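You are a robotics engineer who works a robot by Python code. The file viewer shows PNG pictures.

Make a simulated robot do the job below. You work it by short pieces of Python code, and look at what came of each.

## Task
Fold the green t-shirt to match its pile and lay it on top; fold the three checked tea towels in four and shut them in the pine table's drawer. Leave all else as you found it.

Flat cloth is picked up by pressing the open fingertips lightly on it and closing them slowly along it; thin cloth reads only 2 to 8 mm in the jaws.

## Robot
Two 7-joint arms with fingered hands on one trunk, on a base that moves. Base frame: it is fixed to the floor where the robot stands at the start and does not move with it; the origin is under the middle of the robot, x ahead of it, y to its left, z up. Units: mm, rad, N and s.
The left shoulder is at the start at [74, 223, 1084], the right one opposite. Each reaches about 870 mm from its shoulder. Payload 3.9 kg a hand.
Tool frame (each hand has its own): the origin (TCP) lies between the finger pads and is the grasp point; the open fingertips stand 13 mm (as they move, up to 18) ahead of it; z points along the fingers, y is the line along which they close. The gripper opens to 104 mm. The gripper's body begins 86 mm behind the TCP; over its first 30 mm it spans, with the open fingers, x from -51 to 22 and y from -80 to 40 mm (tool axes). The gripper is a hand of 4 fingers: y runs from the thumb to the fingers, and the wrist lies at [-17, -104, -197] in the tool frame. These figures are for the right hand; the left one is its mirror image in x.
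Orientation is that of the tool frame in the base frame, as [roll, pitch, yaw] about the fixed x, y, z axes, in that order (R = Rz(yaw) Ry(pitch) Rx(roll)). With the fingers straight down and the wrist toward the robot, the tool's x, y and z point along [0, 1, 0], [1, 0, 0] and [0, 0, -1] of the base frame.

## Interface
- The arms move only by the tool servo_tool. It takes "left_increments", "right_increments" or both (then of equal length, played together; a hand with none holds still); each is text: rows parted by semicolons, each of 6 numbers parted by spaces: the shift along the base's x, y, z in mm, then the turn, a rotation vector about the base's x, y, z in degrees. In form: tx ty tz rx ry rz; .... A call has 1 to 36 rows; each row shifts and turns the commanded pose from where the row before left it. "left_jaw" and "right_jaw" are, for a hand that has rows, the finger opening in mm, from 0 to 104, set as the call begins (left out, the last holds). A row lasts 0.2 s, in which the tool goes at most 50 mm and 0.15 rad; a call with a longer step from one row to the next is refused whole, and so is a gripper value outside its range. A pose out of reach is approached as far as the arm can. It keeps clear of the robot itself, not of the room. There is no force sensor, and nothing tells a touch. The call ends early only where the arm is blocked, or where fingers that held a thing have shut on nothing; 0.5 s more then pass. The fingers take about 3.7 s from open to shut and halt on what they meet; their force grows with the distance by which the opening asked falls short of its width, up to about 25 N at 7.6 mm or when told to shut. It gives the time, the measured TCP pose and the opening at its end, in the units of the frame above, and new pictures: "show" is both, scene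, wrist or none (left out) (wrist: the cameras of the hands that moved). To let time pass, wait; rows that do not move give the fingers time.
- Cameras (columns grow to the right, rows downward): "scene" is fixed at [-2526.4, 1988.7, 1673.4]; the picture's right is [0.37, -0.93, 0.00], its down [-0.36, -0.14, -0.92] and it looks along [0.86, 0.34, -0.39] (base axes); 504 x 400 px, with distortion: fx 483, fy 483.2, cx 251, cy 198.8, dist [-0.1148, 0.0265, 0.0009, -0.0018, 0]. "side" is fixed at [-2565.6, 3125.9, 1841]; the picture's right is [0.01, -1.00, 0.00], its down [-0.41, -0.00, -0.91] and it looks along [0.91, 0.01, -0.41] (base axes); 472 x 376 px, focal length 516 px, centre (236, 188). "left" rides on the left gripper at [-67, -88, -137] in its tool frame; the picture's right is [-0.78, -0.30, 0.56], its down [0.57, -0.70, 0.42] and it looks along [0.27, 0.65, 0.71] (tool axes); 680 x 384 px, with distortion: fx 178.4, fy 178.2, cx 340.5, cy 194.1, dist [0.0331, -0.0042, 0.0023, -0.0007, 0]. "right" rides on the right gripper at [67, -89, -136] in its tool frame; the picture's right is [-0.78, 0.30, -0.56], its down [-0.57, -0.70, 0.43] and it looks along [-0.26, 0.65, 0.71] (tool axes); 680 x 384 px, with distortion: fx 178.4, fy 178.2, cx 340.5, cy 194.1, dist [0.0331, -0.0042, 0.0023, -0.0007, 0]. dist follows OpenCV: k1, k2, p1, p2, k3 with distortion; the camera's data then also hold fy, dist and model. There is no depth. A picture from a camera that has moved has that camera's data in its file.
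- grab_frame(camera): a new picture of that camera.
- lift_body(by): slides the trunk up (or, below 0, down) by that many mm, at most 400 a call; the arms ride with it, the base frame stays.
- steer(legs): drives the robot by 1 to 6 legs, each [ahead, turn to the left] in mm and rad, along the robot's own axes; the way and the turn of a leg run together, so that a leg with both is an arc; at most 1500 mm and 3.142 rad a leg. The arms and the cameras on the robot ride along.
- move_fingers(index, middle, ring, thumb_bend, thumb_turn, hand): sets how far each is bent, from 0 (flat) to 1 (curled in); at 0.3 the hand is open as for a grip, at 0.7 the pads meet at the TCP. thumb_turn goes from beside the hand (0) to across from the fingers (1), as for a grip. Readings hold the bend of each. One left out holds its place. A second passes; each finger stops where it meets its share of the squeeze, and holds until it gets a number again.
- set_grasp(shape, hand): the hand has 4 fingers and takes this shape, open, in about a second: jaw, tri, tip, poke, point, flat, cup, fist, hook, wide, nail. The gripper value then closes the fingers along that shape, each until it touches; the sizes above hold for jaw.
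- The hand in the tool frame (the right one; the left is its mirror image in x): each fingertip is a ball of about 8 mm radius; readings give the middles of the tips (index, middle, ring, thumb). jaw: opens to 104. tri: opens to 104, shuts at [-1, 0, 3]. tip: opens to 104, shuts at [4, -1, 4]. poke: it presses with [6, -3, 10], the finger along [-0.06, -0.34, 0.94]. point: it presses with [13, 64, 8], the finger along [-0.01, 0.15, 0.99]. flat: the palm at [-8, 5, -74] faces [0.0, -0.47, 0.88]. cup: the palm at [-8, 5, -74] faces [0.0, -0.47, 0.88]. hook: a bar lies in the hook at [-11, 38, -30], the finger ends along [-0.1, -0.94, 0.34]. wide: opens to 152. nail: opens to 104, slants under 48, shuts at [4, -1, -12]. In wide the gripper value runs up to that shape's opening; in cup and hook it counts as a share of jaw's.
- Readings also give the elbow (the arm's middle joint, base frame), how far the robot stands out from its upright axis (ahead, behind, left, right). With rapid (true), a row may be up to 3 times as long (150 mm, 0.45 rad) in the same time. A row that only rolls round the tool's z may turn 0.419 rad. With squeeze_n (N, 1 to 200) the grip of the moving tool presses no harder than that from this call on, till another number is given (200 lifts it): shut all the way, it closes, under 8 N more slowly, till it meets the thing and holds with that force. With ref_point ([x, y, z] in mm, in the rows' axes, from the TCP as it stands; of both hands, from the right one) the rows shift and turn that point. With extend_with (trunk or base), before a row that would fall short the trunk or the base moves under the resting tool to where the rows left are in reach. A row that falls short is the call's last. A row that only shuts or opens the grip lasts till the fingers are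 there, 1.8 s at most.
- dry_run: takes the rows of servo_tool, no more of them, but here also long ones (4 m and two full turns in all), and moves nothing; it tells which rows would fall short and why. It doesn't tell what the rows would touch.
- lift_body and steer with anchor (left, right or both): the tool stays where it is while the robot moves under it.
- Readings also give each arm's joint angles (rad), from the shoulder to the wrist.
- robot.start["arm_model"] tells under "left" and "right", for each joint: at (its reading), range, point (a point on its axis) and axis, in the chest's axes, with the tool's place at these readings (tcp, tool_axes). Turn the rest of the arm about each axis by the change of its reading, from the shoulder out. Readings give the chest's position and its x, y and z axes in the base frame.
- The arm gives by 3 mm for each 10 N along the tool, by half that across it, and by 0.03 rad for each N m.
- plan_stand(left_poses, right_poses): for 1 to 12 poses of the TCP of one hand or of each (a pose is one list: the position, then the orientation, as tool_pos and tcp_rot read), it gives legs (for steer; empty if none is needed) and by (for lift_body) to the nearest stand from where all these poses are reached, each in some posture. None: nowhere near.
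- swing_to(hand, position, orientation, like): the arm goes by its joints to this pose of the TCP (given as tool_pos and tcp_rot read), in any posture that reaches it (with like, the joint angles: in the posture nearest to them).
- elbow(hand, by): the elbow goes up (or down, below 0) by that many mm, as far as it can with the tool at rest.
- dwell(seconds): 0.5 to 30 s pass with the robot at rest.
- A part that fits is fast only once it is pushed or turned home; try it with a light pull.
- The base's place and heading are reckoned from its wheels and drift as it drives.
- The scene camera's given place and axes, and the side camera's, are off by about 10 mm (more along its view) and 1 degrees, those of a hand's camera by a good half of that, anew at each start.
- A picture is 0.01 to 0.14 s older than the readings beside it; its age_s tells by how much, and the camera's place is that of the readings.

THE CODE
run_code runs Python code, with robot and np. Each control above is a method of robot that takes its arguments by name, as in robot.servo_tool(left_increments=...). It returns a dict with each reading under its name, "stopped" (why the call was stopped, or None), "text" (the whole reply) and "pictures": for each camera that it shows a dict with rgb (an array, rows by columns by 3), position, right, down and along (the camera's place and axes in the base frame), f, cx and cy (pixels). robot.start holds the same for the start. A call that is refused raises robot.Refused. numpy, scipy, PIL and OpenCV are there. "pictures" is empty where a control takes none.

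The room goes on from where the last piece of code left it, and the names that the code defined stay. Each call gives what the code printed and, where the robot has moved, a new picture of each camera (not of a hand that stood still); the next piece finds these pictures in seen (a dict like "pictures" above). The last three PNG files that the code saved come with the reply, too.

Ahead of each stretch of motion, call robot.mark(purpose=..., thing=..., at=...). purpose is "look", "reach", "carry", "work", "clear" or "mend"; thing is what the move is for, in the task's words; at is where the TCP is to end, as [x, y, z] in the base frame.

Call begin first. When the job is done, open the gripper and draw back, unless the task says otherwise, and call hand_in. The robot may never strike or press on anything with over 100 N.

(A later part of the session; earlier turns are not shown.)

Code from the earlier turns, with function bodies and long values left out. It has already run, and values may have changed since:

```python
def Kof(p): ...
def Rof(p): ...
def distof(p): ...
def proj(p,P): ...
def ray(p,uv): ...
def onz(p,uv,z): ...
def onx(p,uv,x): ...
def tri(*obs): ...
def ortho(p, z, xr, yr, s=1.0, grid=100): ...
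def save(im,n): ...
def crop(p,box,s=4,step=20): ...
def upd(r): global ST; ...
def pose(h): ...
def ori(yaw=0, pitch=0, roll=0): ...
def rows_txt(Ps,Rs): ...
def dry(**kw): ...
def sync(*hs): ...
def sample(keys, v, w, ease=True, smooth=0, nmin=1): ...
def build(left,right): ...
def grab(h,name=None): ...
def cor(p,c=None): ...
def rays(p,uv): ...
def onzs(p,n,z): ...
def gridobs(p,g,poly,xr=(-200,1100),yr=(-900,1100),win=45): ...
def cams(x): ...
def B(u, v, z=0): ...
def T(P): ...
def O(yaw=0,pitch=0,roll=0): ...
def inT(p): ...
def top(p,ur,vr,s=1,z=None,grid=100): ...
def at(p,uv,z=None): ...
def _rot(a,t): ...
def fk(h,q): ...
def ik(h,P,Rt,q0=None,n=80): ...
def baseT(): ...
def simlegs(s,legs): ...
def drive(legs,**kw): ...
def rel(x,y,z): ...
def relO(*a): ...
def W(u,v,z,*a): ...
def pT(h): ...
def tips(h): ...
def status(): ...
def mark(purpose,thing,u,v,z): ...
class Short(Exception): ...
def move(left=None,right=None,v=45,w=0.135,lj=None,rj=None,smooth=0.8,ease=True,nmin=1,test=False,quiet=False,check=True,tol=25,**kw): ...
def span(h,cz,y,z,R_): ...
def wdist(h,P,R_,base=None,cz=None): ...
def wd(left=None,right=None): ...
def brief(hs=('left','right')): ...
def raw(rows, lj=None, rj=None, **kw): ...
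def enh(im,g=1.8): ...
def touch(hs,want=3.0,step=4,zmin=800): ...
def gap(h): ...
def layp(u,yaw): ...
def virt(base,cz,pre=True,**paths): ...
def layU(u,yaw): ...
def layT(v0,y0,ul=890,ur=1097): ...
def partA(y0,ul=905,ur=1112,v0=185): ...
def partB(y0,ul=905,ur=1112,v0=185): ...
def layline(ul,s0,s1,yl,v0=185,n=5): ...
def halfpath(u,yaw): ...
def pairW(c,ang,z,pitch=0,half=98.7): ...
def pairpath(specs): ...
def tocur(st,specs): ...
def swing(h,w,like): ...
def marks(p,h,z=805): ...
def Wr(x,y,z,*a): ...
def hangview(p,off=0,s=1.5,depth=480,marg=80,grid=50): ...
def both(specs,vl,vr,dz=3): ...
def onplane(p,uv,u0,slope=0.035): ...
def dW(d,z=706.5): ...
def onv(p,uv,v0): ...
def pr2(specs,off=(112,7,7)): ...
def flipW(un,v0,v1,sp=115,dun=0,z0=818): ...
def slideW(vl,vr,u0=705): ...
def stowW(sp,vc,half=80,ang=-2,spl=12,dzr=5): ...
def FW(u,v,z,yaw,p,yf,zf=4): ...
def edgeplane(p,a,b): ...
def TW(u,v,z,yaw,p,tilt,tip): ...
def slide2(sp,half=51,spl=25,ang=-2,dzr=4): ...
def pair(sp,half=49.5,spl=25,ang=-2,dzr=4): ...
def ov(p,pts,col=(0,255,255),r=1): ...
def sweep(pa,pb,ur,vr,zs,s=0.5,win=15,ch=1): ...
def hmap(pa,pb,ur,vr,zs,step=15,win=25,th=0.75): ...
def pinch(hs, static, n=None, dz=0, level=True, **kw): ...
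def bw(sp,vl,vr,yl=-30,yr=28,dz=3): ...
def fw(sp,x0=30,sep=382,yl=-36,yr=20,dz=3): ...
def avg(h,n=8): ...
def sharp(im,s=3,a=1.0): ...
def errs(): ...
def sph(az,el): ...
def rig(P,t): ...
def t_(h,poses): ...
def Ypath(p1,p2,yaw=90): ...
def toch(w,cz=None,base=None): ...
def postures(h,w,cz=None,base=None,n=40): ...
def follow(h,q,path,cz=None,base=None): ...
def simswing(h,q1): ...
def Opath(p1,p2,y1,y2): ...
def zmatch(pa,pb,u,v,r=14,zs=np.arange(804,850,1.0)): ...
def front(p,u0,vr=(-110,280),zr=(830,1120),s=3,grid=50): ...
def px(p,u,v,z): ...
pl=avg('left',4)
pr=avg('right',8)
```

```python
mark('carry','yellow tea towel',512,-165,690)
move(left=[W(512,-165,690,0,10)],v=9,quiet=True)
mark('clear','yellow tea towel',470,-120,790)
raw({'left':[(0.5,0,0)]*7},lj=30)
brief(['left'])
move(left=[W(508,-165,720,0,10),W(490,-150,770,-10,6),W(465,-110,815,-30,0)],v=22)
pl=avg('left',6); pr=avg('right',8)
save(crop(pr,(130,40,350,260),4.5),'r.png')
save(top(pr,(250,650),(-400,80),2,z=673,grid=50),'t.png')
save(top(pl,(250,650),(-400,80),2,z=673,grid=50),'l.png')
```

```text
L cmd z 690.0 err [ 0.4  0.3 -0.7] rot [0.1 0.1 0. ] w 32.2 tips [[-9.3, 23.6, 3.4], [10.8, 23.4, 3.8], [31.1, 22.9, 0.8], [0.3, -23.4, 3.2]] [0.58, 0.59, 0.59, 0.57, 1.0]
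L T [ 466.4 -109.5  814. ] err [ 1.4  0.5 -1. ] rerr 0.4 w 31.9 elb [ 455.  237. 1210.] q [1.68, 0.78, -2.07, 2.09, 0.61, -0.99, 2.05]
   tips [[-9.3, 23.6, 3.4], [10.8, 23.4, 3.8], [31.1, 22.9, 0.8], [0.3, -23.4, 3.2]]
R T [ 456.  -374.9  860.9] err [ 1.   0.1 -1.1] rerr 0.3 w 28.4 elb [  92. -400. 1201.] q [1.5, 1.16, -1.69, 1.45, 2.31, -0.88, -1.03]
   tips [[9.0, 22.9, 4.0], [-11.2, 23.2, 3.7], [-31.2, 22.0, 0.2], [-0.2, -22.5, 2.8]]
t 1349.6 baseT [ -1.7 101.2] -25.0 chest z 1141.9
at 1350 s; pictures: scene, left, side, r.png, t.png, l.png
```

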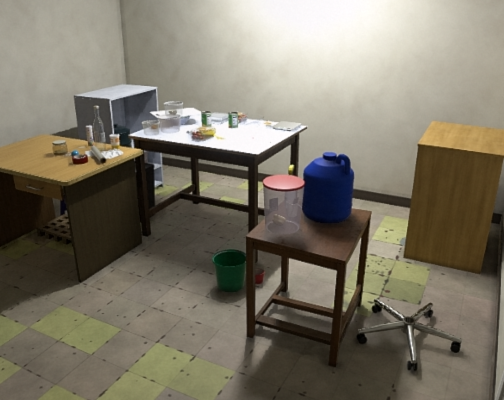

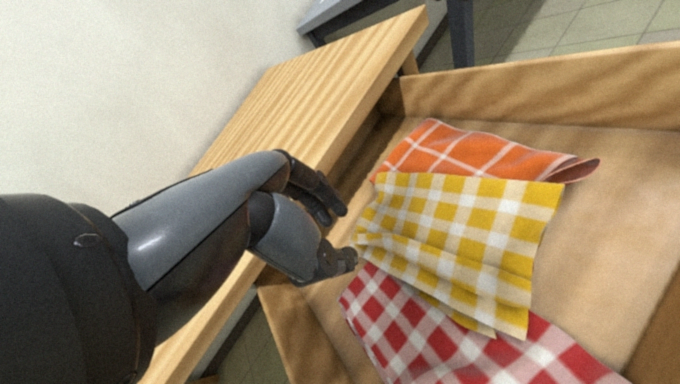

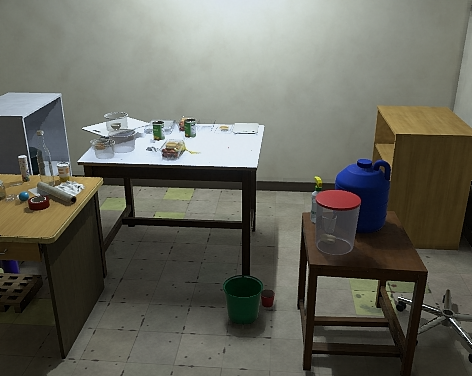

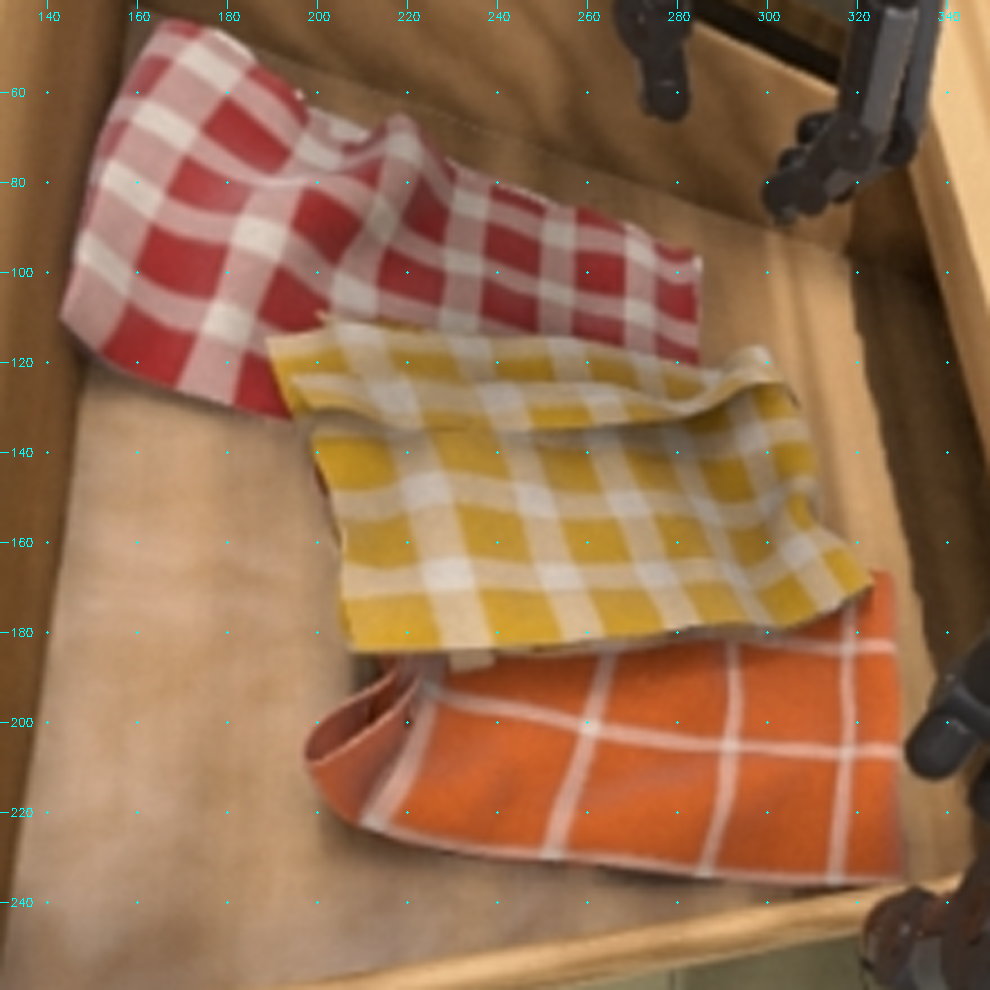

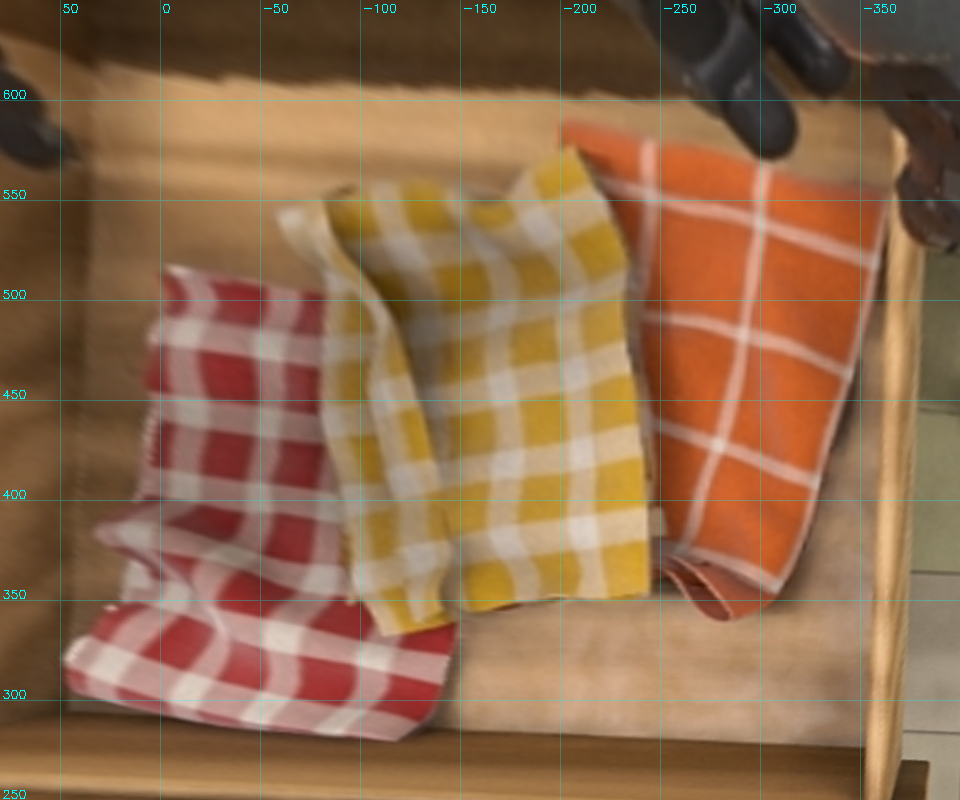

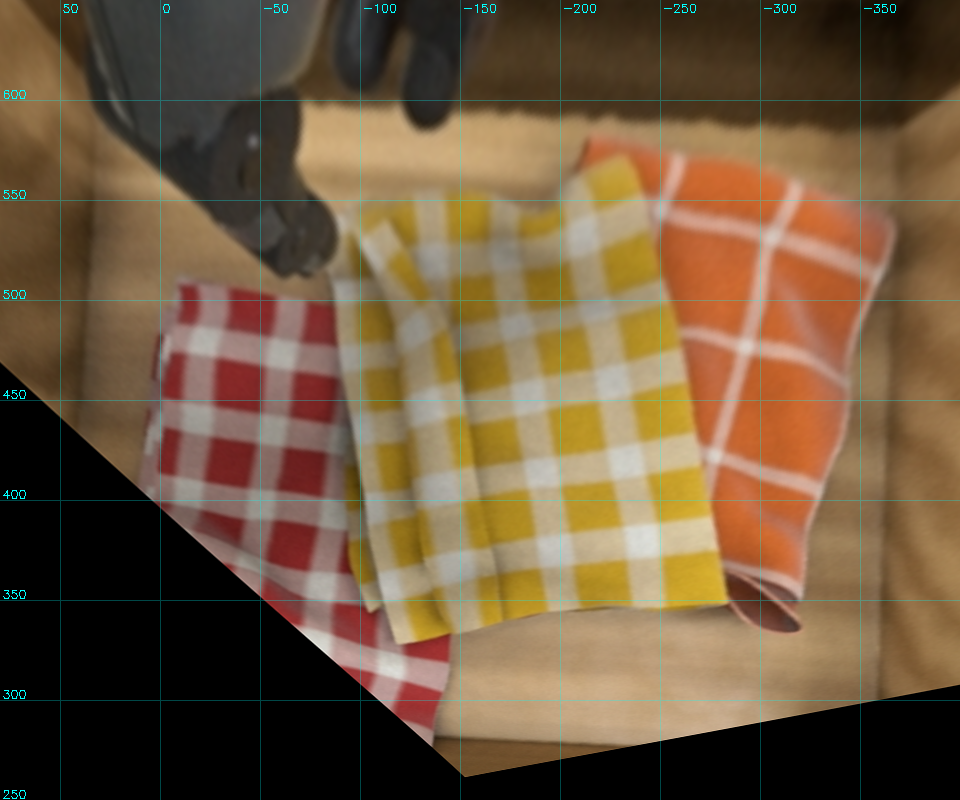

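```python
save(crop(pl,(480,120,640,240),7),'l.png')
save(crop(pr,(180,160,260,240),11),'r.png')
for n,a,b in [('loop tip',(599,162),(198,206)),('yellow corner',(565,184),(208,184)),('orange top corner',(577,156),(210,222)),('yellow NL',(526,339),(189,115))]:
    print(n,tri((inT(pl),a),(inT(pr),b)))
```

```text
loop tip (array([ 340.1, -292. ,  707.5]), array([2.2, 2.2]))
yellow corner (array([ 352.1, -261.5,  711.8]), array([1.9, 1.9]))
orange top corner (array([ 352.2, -310.6,  686.3]), array([2., 2.]))
yellow NL (array([ 331.3, -120.7,  683.8]), array([2.3, 2.3]))
at 1350 s; pictures: l.png, r.png
```

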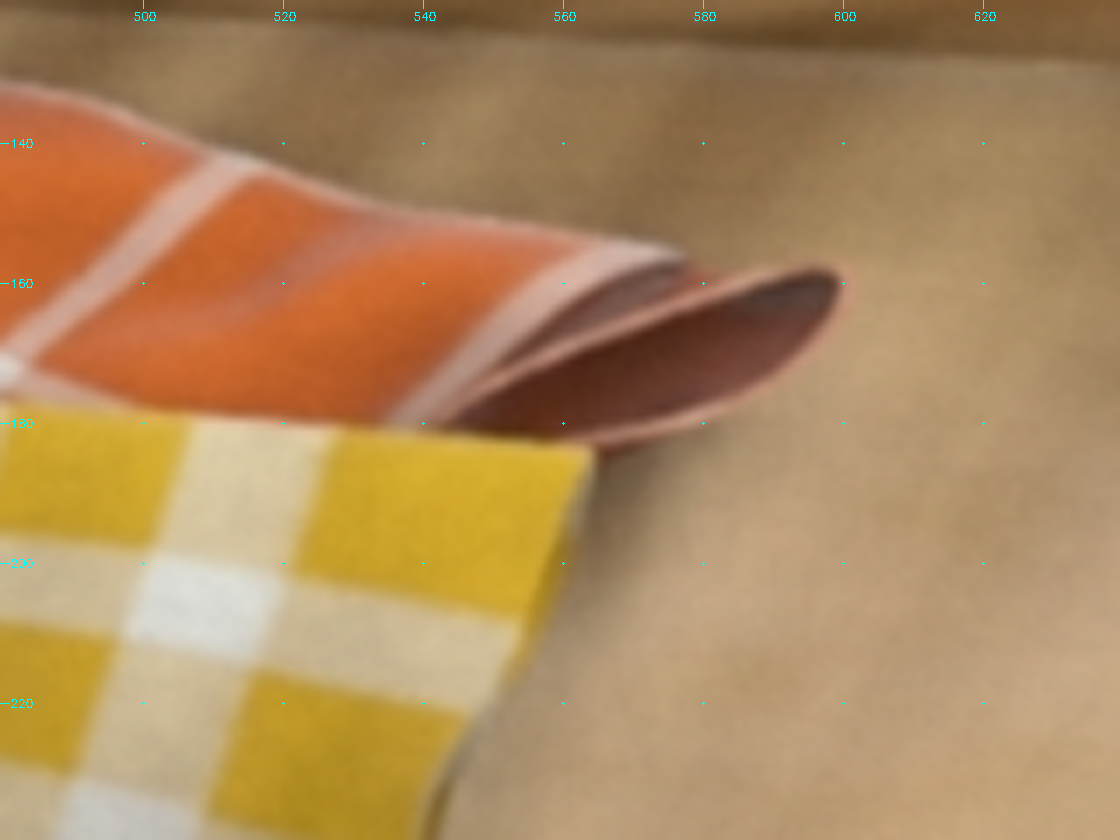

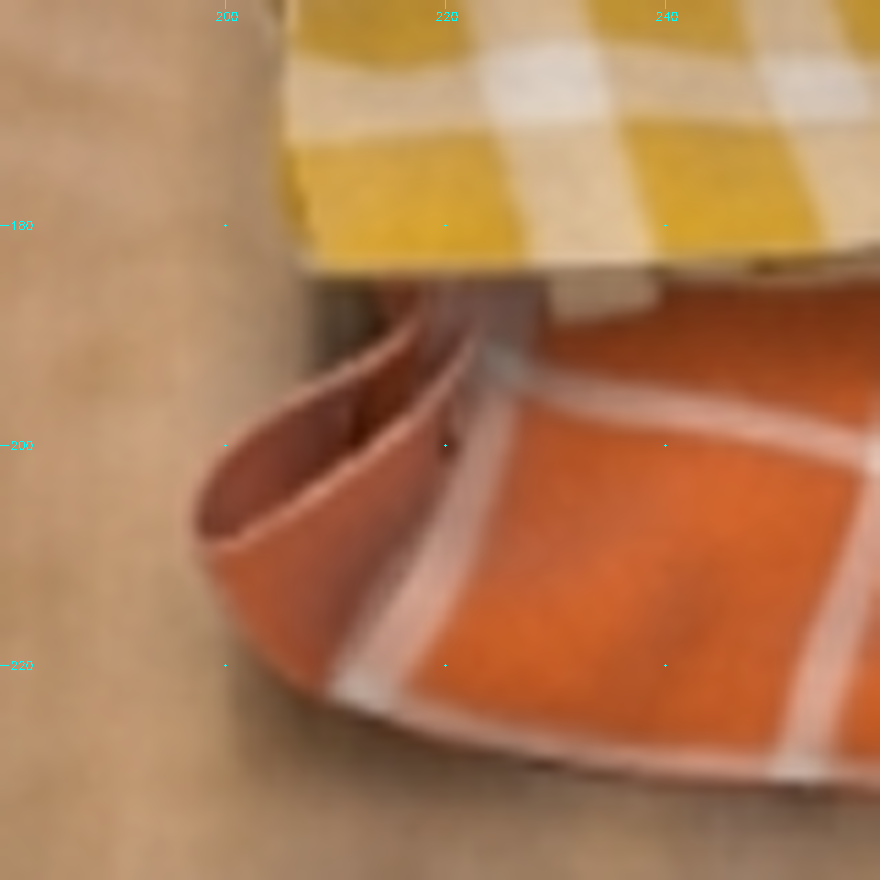

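```python
for uv in [(200,209),(210,203),(222,191),(200,200),(210,194),(217,189)]: print('R',uv,np.round(at(pr,uv,707)))
for uv in [(597,158),(570,166),(545,179),(590,175),(567,182)]: print('L',uv,np.round(at(pl,uv,707)))
move(left=[W(400,-230,800,-42,-3),W(352,-282,750,-48,-5),W(350,-283,703,-48,-5),W(330,-290,697,-50,-12),W(312,-296,686,-52,-20)],test=True)
```

```text
R (200, 209) [ 344. -297.  707.]
R (210, 203) [ 355. -289.  707.]
R (222, 191) [ 370. -271.  707.]
R (200, 200) [ 345. -283.  707.]
R (210, 194) [ 356. -275.  707.]
R (217, 189) [ 364. -268.  707.]
L (597, 158) [ 340. -296.  707.]
L (570, 166) [ 352. -284.  707.]
L (545, 179) [ 363. -266.  707.]
L (590, 175) [ 339. -278.  707.]
L (567, 182) [ 349. -267.  707.]
10 rows: every row is in reach
at 1350 s; pictures: scene, side
```

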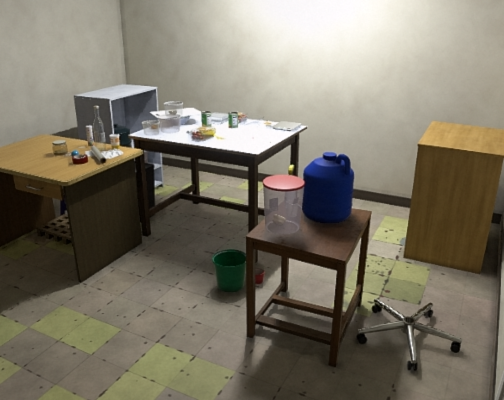

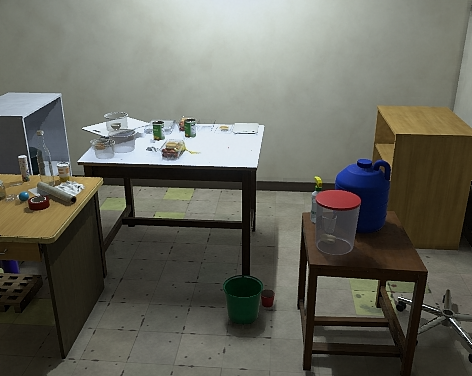

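```python
mark('mend','orange tea towel',346,-284,703)
move(left=[W(400,-225,800,-42,-3),W(349,-281,755,-46,-5),W(346,-284,728,-46,-5)],v=30,lj=34)
pl=avg('left',4); pr=avg('right',4)
save(crop(pr,(130,120,300,260),6),'r.png')
save(crop(pl,(280,160,480,340),5),'l.png')
for k,t in zip('imrt',tips('left')): print(k,np.round(t))
```

```text
L T [ 347.6 -284.4  727.1] err [ 1.6 -0.4 -0.9] rerr 0.4 w 34.5 elb [ 387.   72. 1123.] q [1.57, 0.09, -1.98, 1.48, 0.84, -0.86, 1.82]
   tips [[-8.8, 24.8, 3.9], [10.7, 25.1, 3.9], [31.8, 25.1, -0.6], [0.7, -24.8, 3.1]]
R T [ 456.  -375.   860.9] err [ 1.   0.  -1.1] rerr 0.3 w 28.4 elb [  93. -400. 1200.] q [1.5, 1.16, -1.69, 1.46, 2.31, -0.88, -1.02]
   tips [[9.0, 22.9, 4.0], [-11.2, 23.2, 3.7], [-31.2, 22.0, 0.2], [-0.2, -22.5, 2.8]]
t 1352.0 baseT [ -1.7 101.2] -25.0 chest z 1139.6
i [ 358. -308.  721.]
m [ 372. -295.  721.]
r [ 388. -280.  725.]
t [ 331. -266.  726.]
at 1352 s; pictures: scene, left, side, r.png, l.png
```

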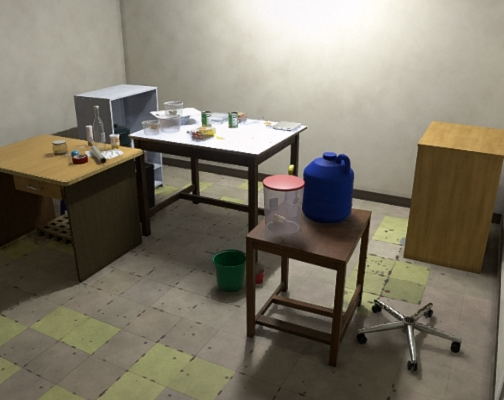

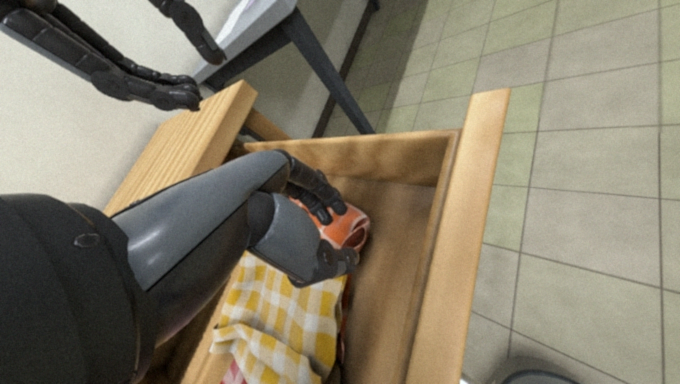

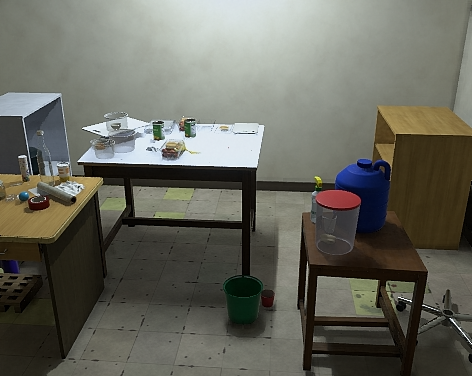

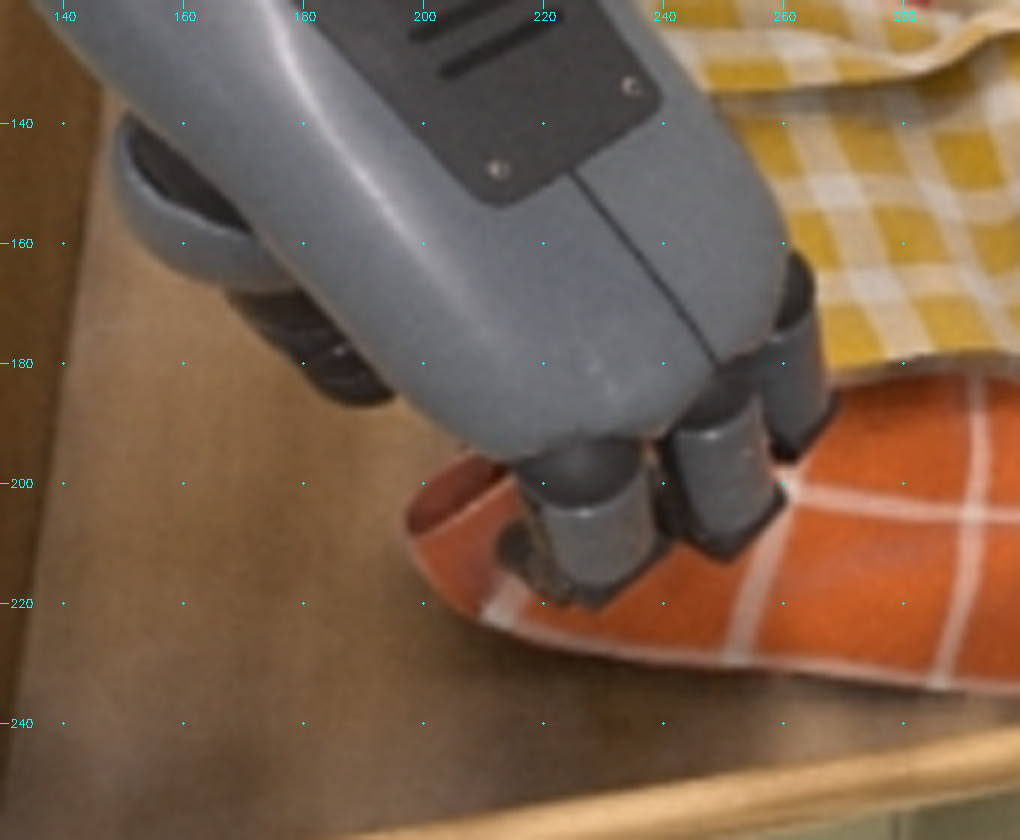

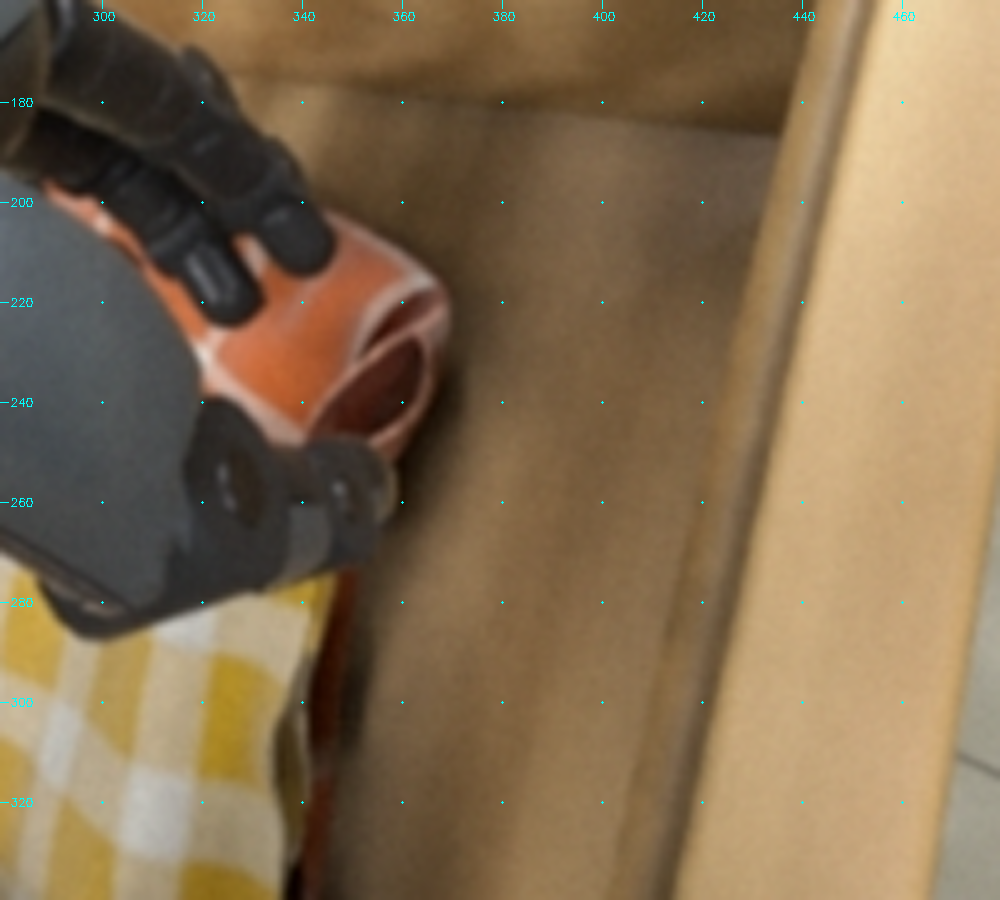

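```python
move(left=[W(345,-282,703,-46,-3)],v=10,quiet=True)
p0=avg('left',3)
pinch(['left'],'thumb',level=False)
pl=avg('left',4); pr=avg('right',4)
save(crop(p0,(280,160,480,340),4),'l0.png')
save(crop(pr,(130,120,300,260),5),'r.png')
save(crop(pl,(280,160,480,340),4),'l.png')
```

```text
L cmd z 703.0 err [ 1.2  0.3 -1. ] rot [0.2 0.  0.2] w 0.0 tips [[-7.5, 2.6, 4.1], [11.2, 1.1, 5.2], [28.9, 1.8, -0.3], [-0.2, -7.4, 4.2]] [0.7, 0.71, 0.72, 0.7, 1.0]
gap {'left': (10.0, 8.5)}
at 1356 s; pictures: scene, left, side, l0.png, r.png, l.png
```

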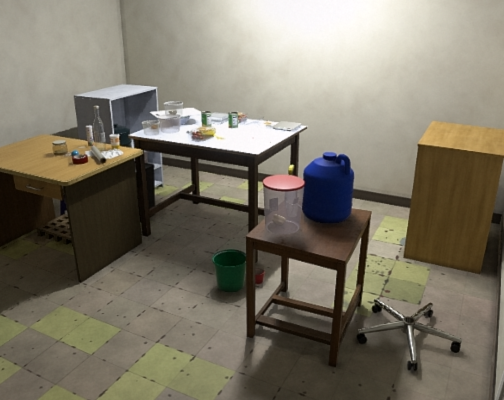

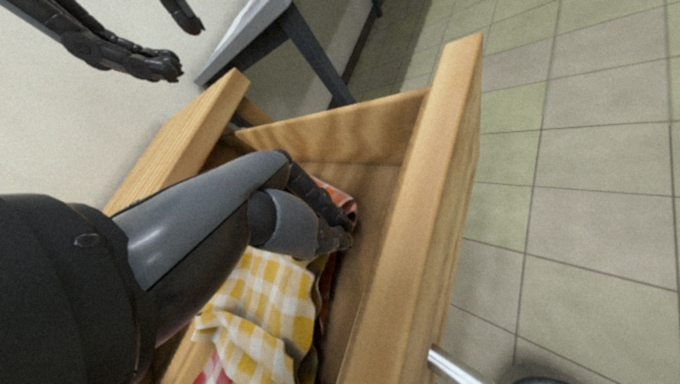

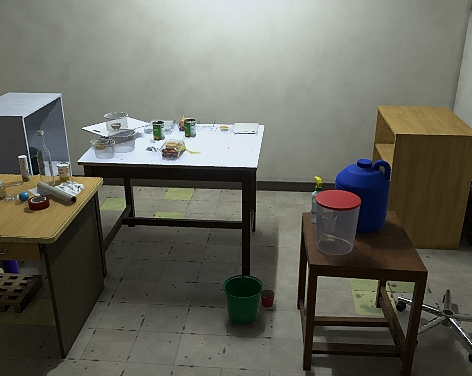

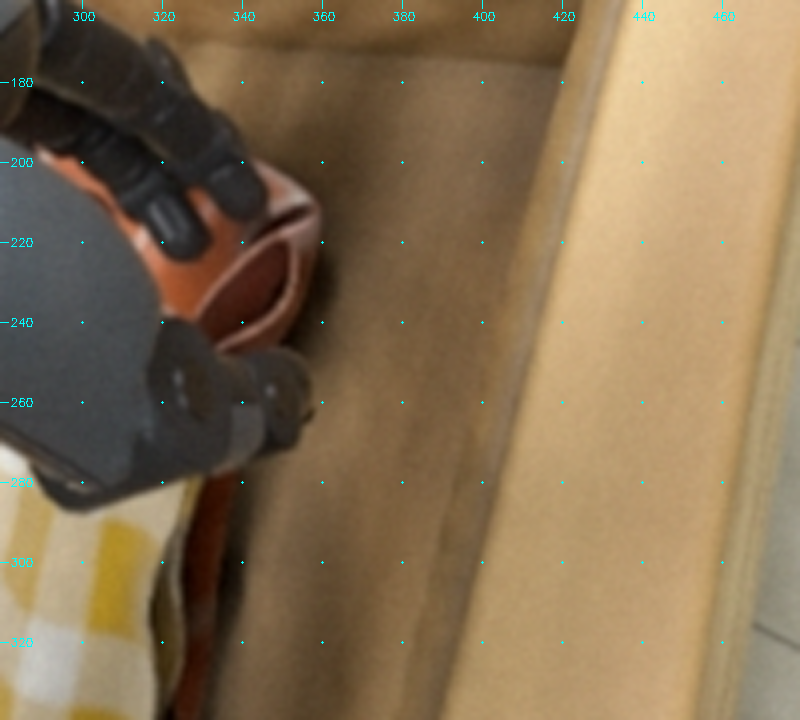

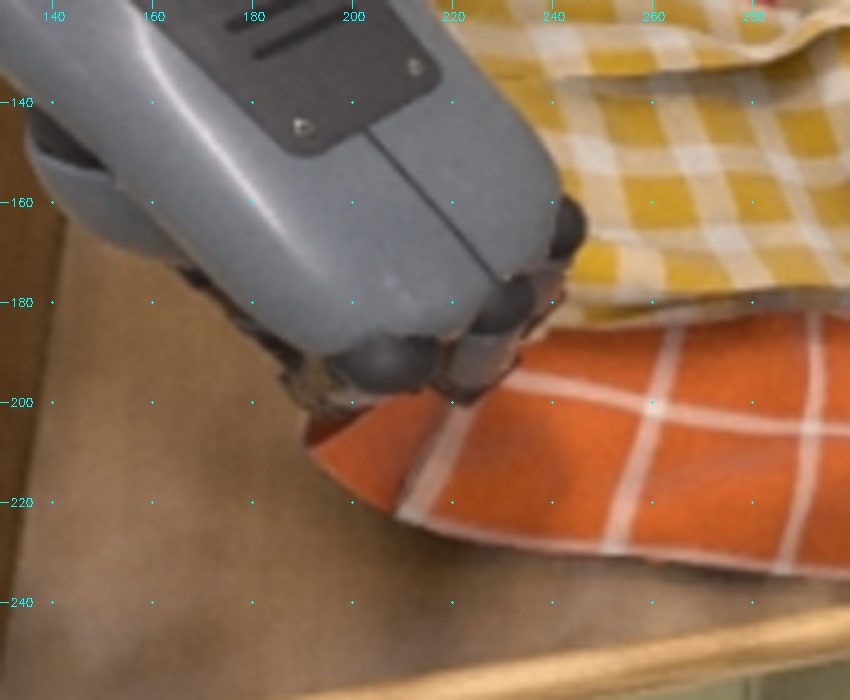

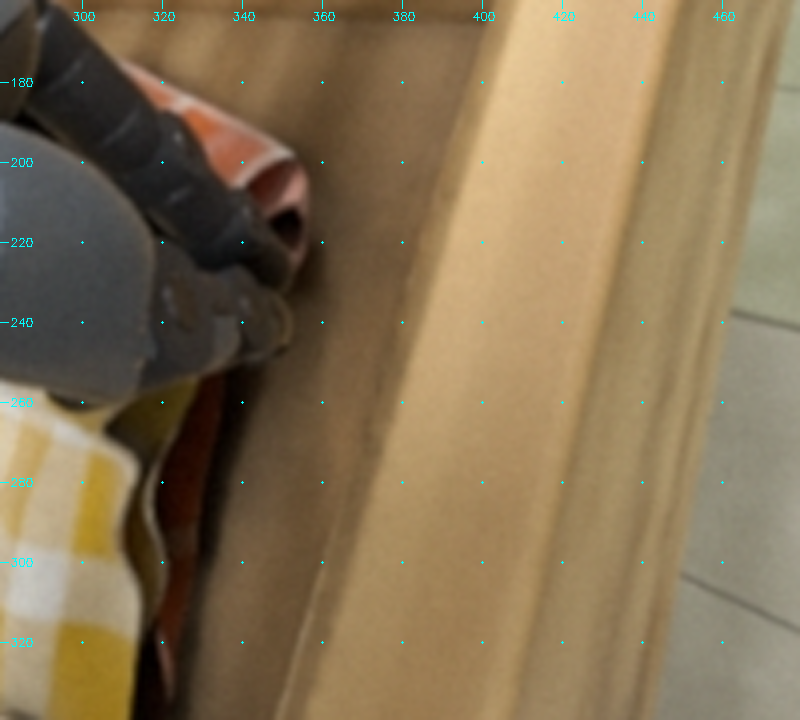

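```python
mark('mend','orange tea towel',311,-290,686)
move(left=[W(322,-281,696,-50,-13),W(311,-290,687,-54,-23)],v=8)
print(gap('left'))
pl=avg('left',4); pr=avg('right',4)
save(crop(pr,(130,120,340,260),5),'r.png')
save(crop(pl,(200,140,480,384),4),'l.png')
```

```text
L T [ 311.4 -289.4  686.4] err [ 0.4  0.6 -0.6] rerr 0.5 w 0.0 elb [ 346.   46. 1072.] q [1.42, -0.1, -1.83, 1.1, 1.3, -0.91, 1.16]
   tips [[-6.6, 1.8, 4.0], [11.2, 1.1, 5.2], [28.9, 1.8, -0.3], [2.8, -3.1, 1.5]]
R T [ 455.8 -375.1  861. ] err [ 0.8 -0.1 -1. ] rerr 0.3 w 28.4 elb [  93. -400. 1201.] q [1.5, 1.16, -1.69, 1.46, 2.31, -0.88, -1.03]
   tips [[9.0, 22.9, 4.0], [-11.2, 23.2, 3.7], [-31.2, 22.0, 0.2], [-0.2, -22.5, 2.8]]
t 1357.2 baseT [ -1.7 101.2] -25.0 chest z 1140.8
(4.9, 4.2)
at 1357 s; pictures: scene, left, side, r.png, l.png
```

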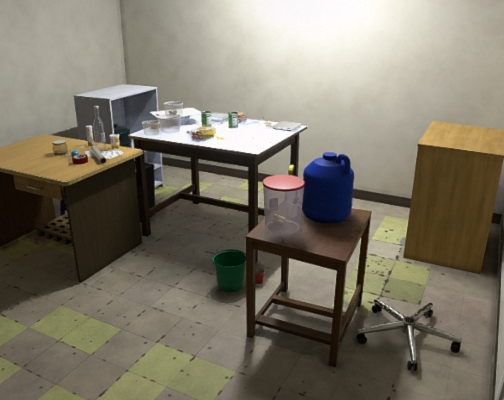

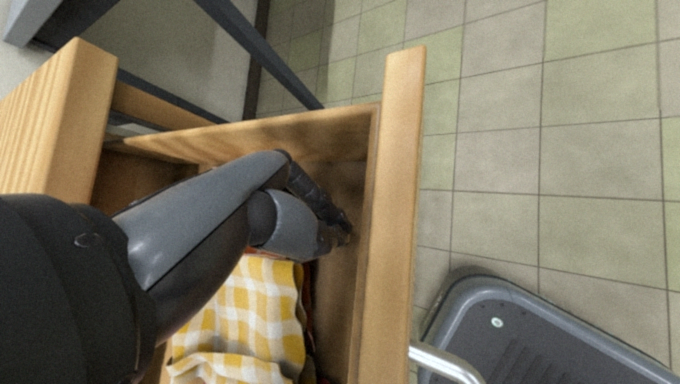

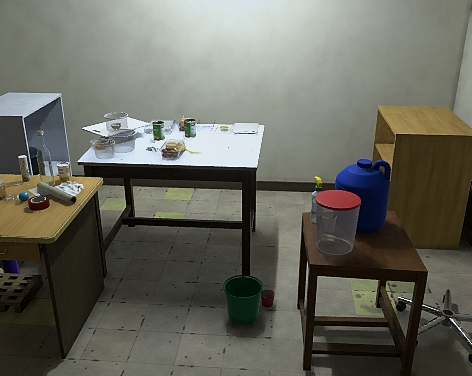

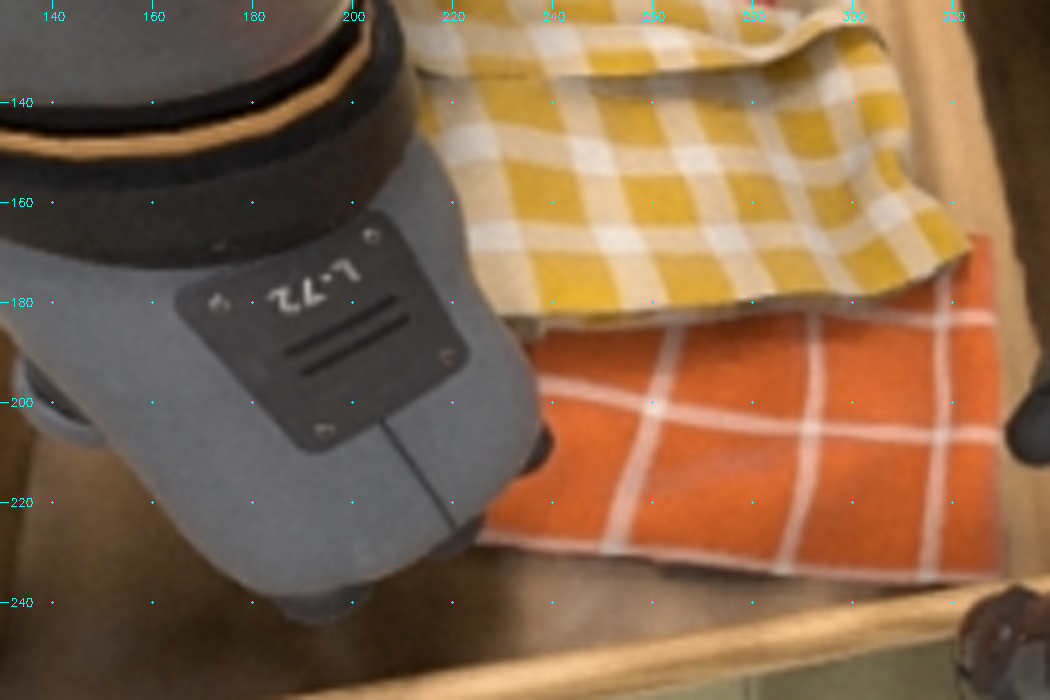

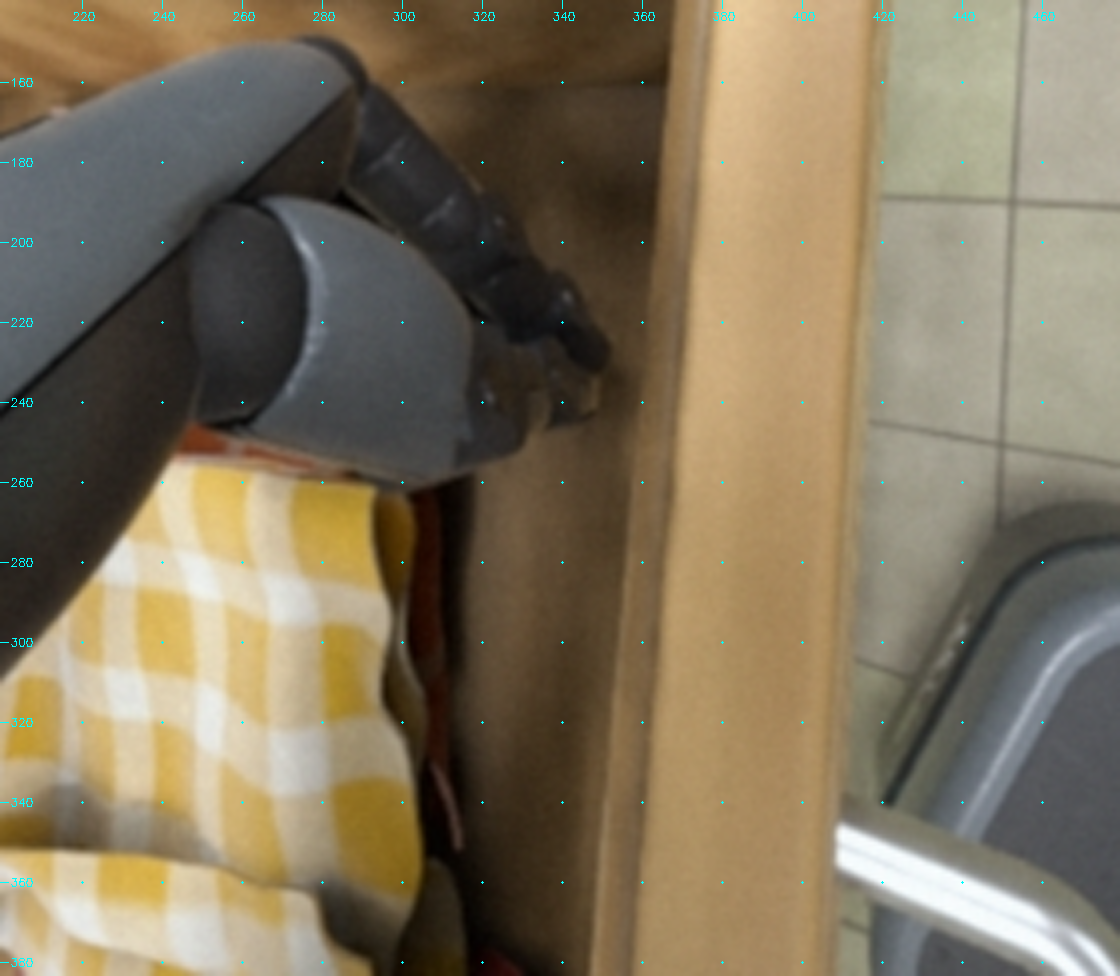

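```python
mark('mend','orange tea towel',345,-282,692)
move(left=[W(314,-289,712,-52,-19),W(328,-286,730,-48,-10),W(344,-283,730,-46,-2)],v=10,lj=34,nmin=7)
pl=avg('left',4); pr=avg('right',4)
save(crop(pr,(130,120,340,260),5),'r.png')
save(crop(pl,(240,160,440,384),4.5),'l.png')
```

```text
L T [ 345.5 -282.6  729.8] err [ 1.5  0.4 -0.2] rerr 0.1 w 33.9 elb [ 396.   94. 1087.] q [1.42, 0.14, -1.87, 1.5, 0.65, -0.98, 1.77]
   tips [[-8.7, 25.1, 3.9], [10.9, 25.1, 3.6], [32.1, 24.2, 0.1], [-0.3, -25.6, 2.1]]
R T [ 455.8 -375.2  861.1] err [ 0.8 -0.2 -0.9] rerr 0.3 w 28.4 elb [  93. -400. 1201.] q [1.5, 1.16, -1.69, 1.45, 2.31, -0.88, -1.03]
   tips [[9.0, 22.9, 4.0], [-11.2, 23.2, 3.7], [-31.2, 22.0, 0.2], [-0.2, -22.5, 2.8]]
t 1359.3 baseT [ -1.7 101.2] -25.0 chest z 1141.5
at 1359 s; pictures: scene, left, side, r.png, l.png
```

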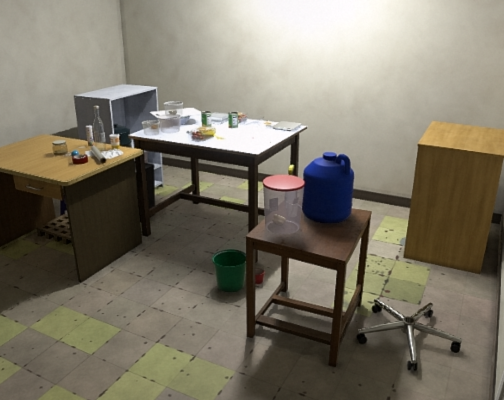

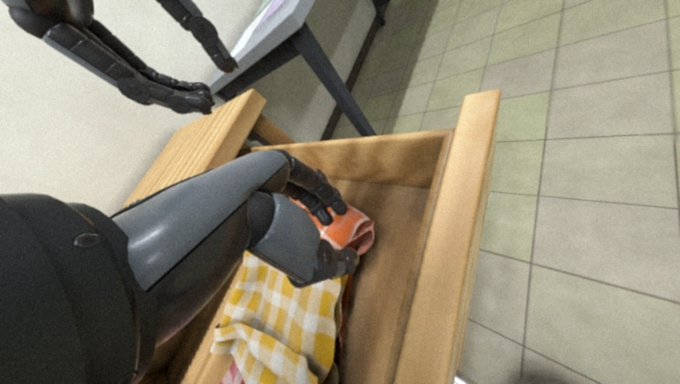

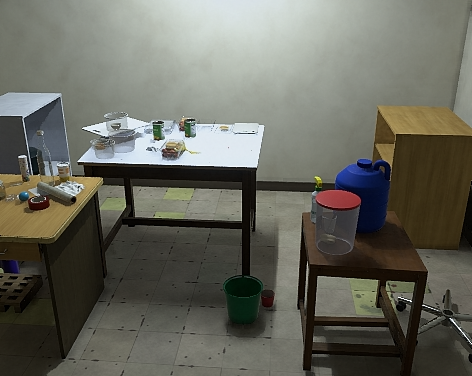

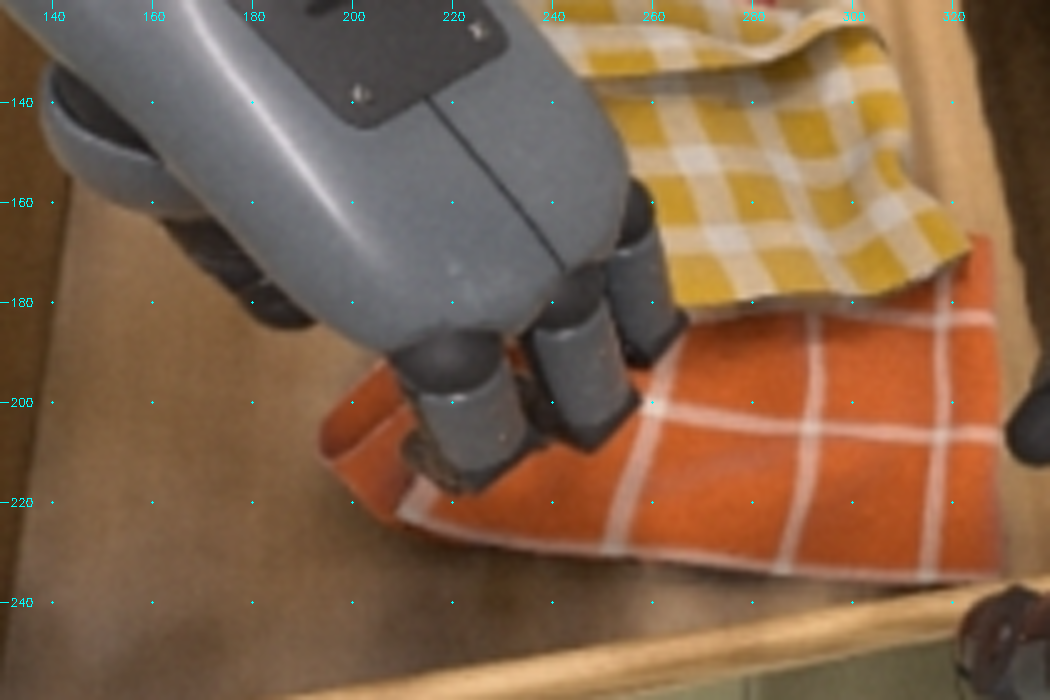

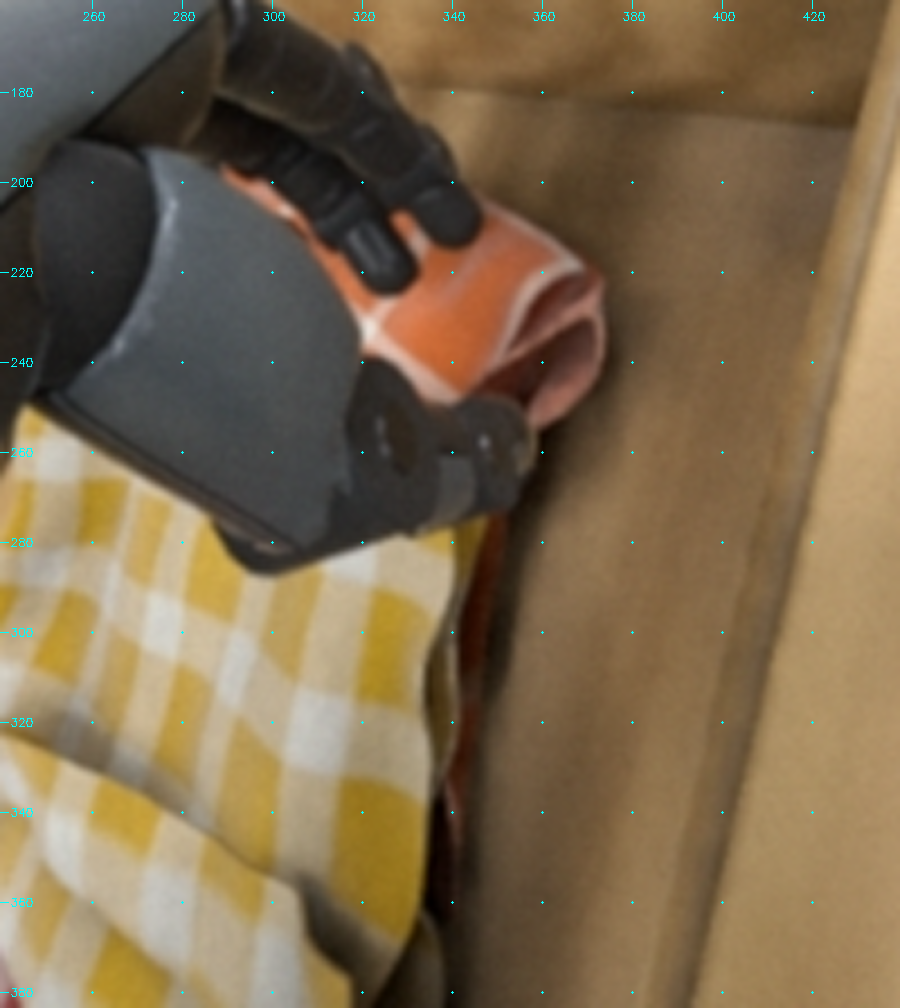

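```python
mark('mend','orange tea towel',322,-236,690)
yf=17
path=[FW(395,-255,738,-36,-14,yf),FW(408,-243,715,-30,-22,yf),FW(402,-243,692,-30,-22,yf)]
st=[FW(372,-243,685,-30,-22,yf),FW(338,-243,680,-30,-24,yf)]
move(left=path+st,test=True)
move(left=path,v=18,lj=18,quiet=True)
move(left=st,v=8)
pl=avg('left',4); pr=avg('right',4)
save(crop(pr,(130,100,340,260),5),'r.png')
save(crop(pl,(200,140,480,384),4),'l.png')
```

```text
7 rows: every row is in reach
L T [ 327.4 -235.9  689.9] err [ 1.4  0.1 -0.7] rerr 0.2 w 17.7 elb [ 391.   96. 1067.] q [1.35, 0.12, -1.78, 1.41, 1.1, -1.08, 1.68]
   tips [[-8.7, 17.4, 4.2], [10.9, 17.9, 4.2], [31.0, 17.7, 0.1], [0.1, -17.8, 3.4]]
R T [ 455.9 -374.9  860.9] err [ 0.9  0.1 -1.1] rerr 0.3 w 28.4 elb [  93. -400. 1201.] q [1.5, 1.16, -1.69, 1.46, 2.31, -0.88, -1.03]
   tips [[9.0, 22.9, 4.0], [-11.2, 23.2, 3.7], [-31.2, 22.0, 0.2], [-0.2, -22.5, 2.8]]
t 1363.5 baseT [ -1.7 101.2] -25.0 chest z 1141.0
at 1364 s; pictures: scene, left, side, r.png, l.png
```

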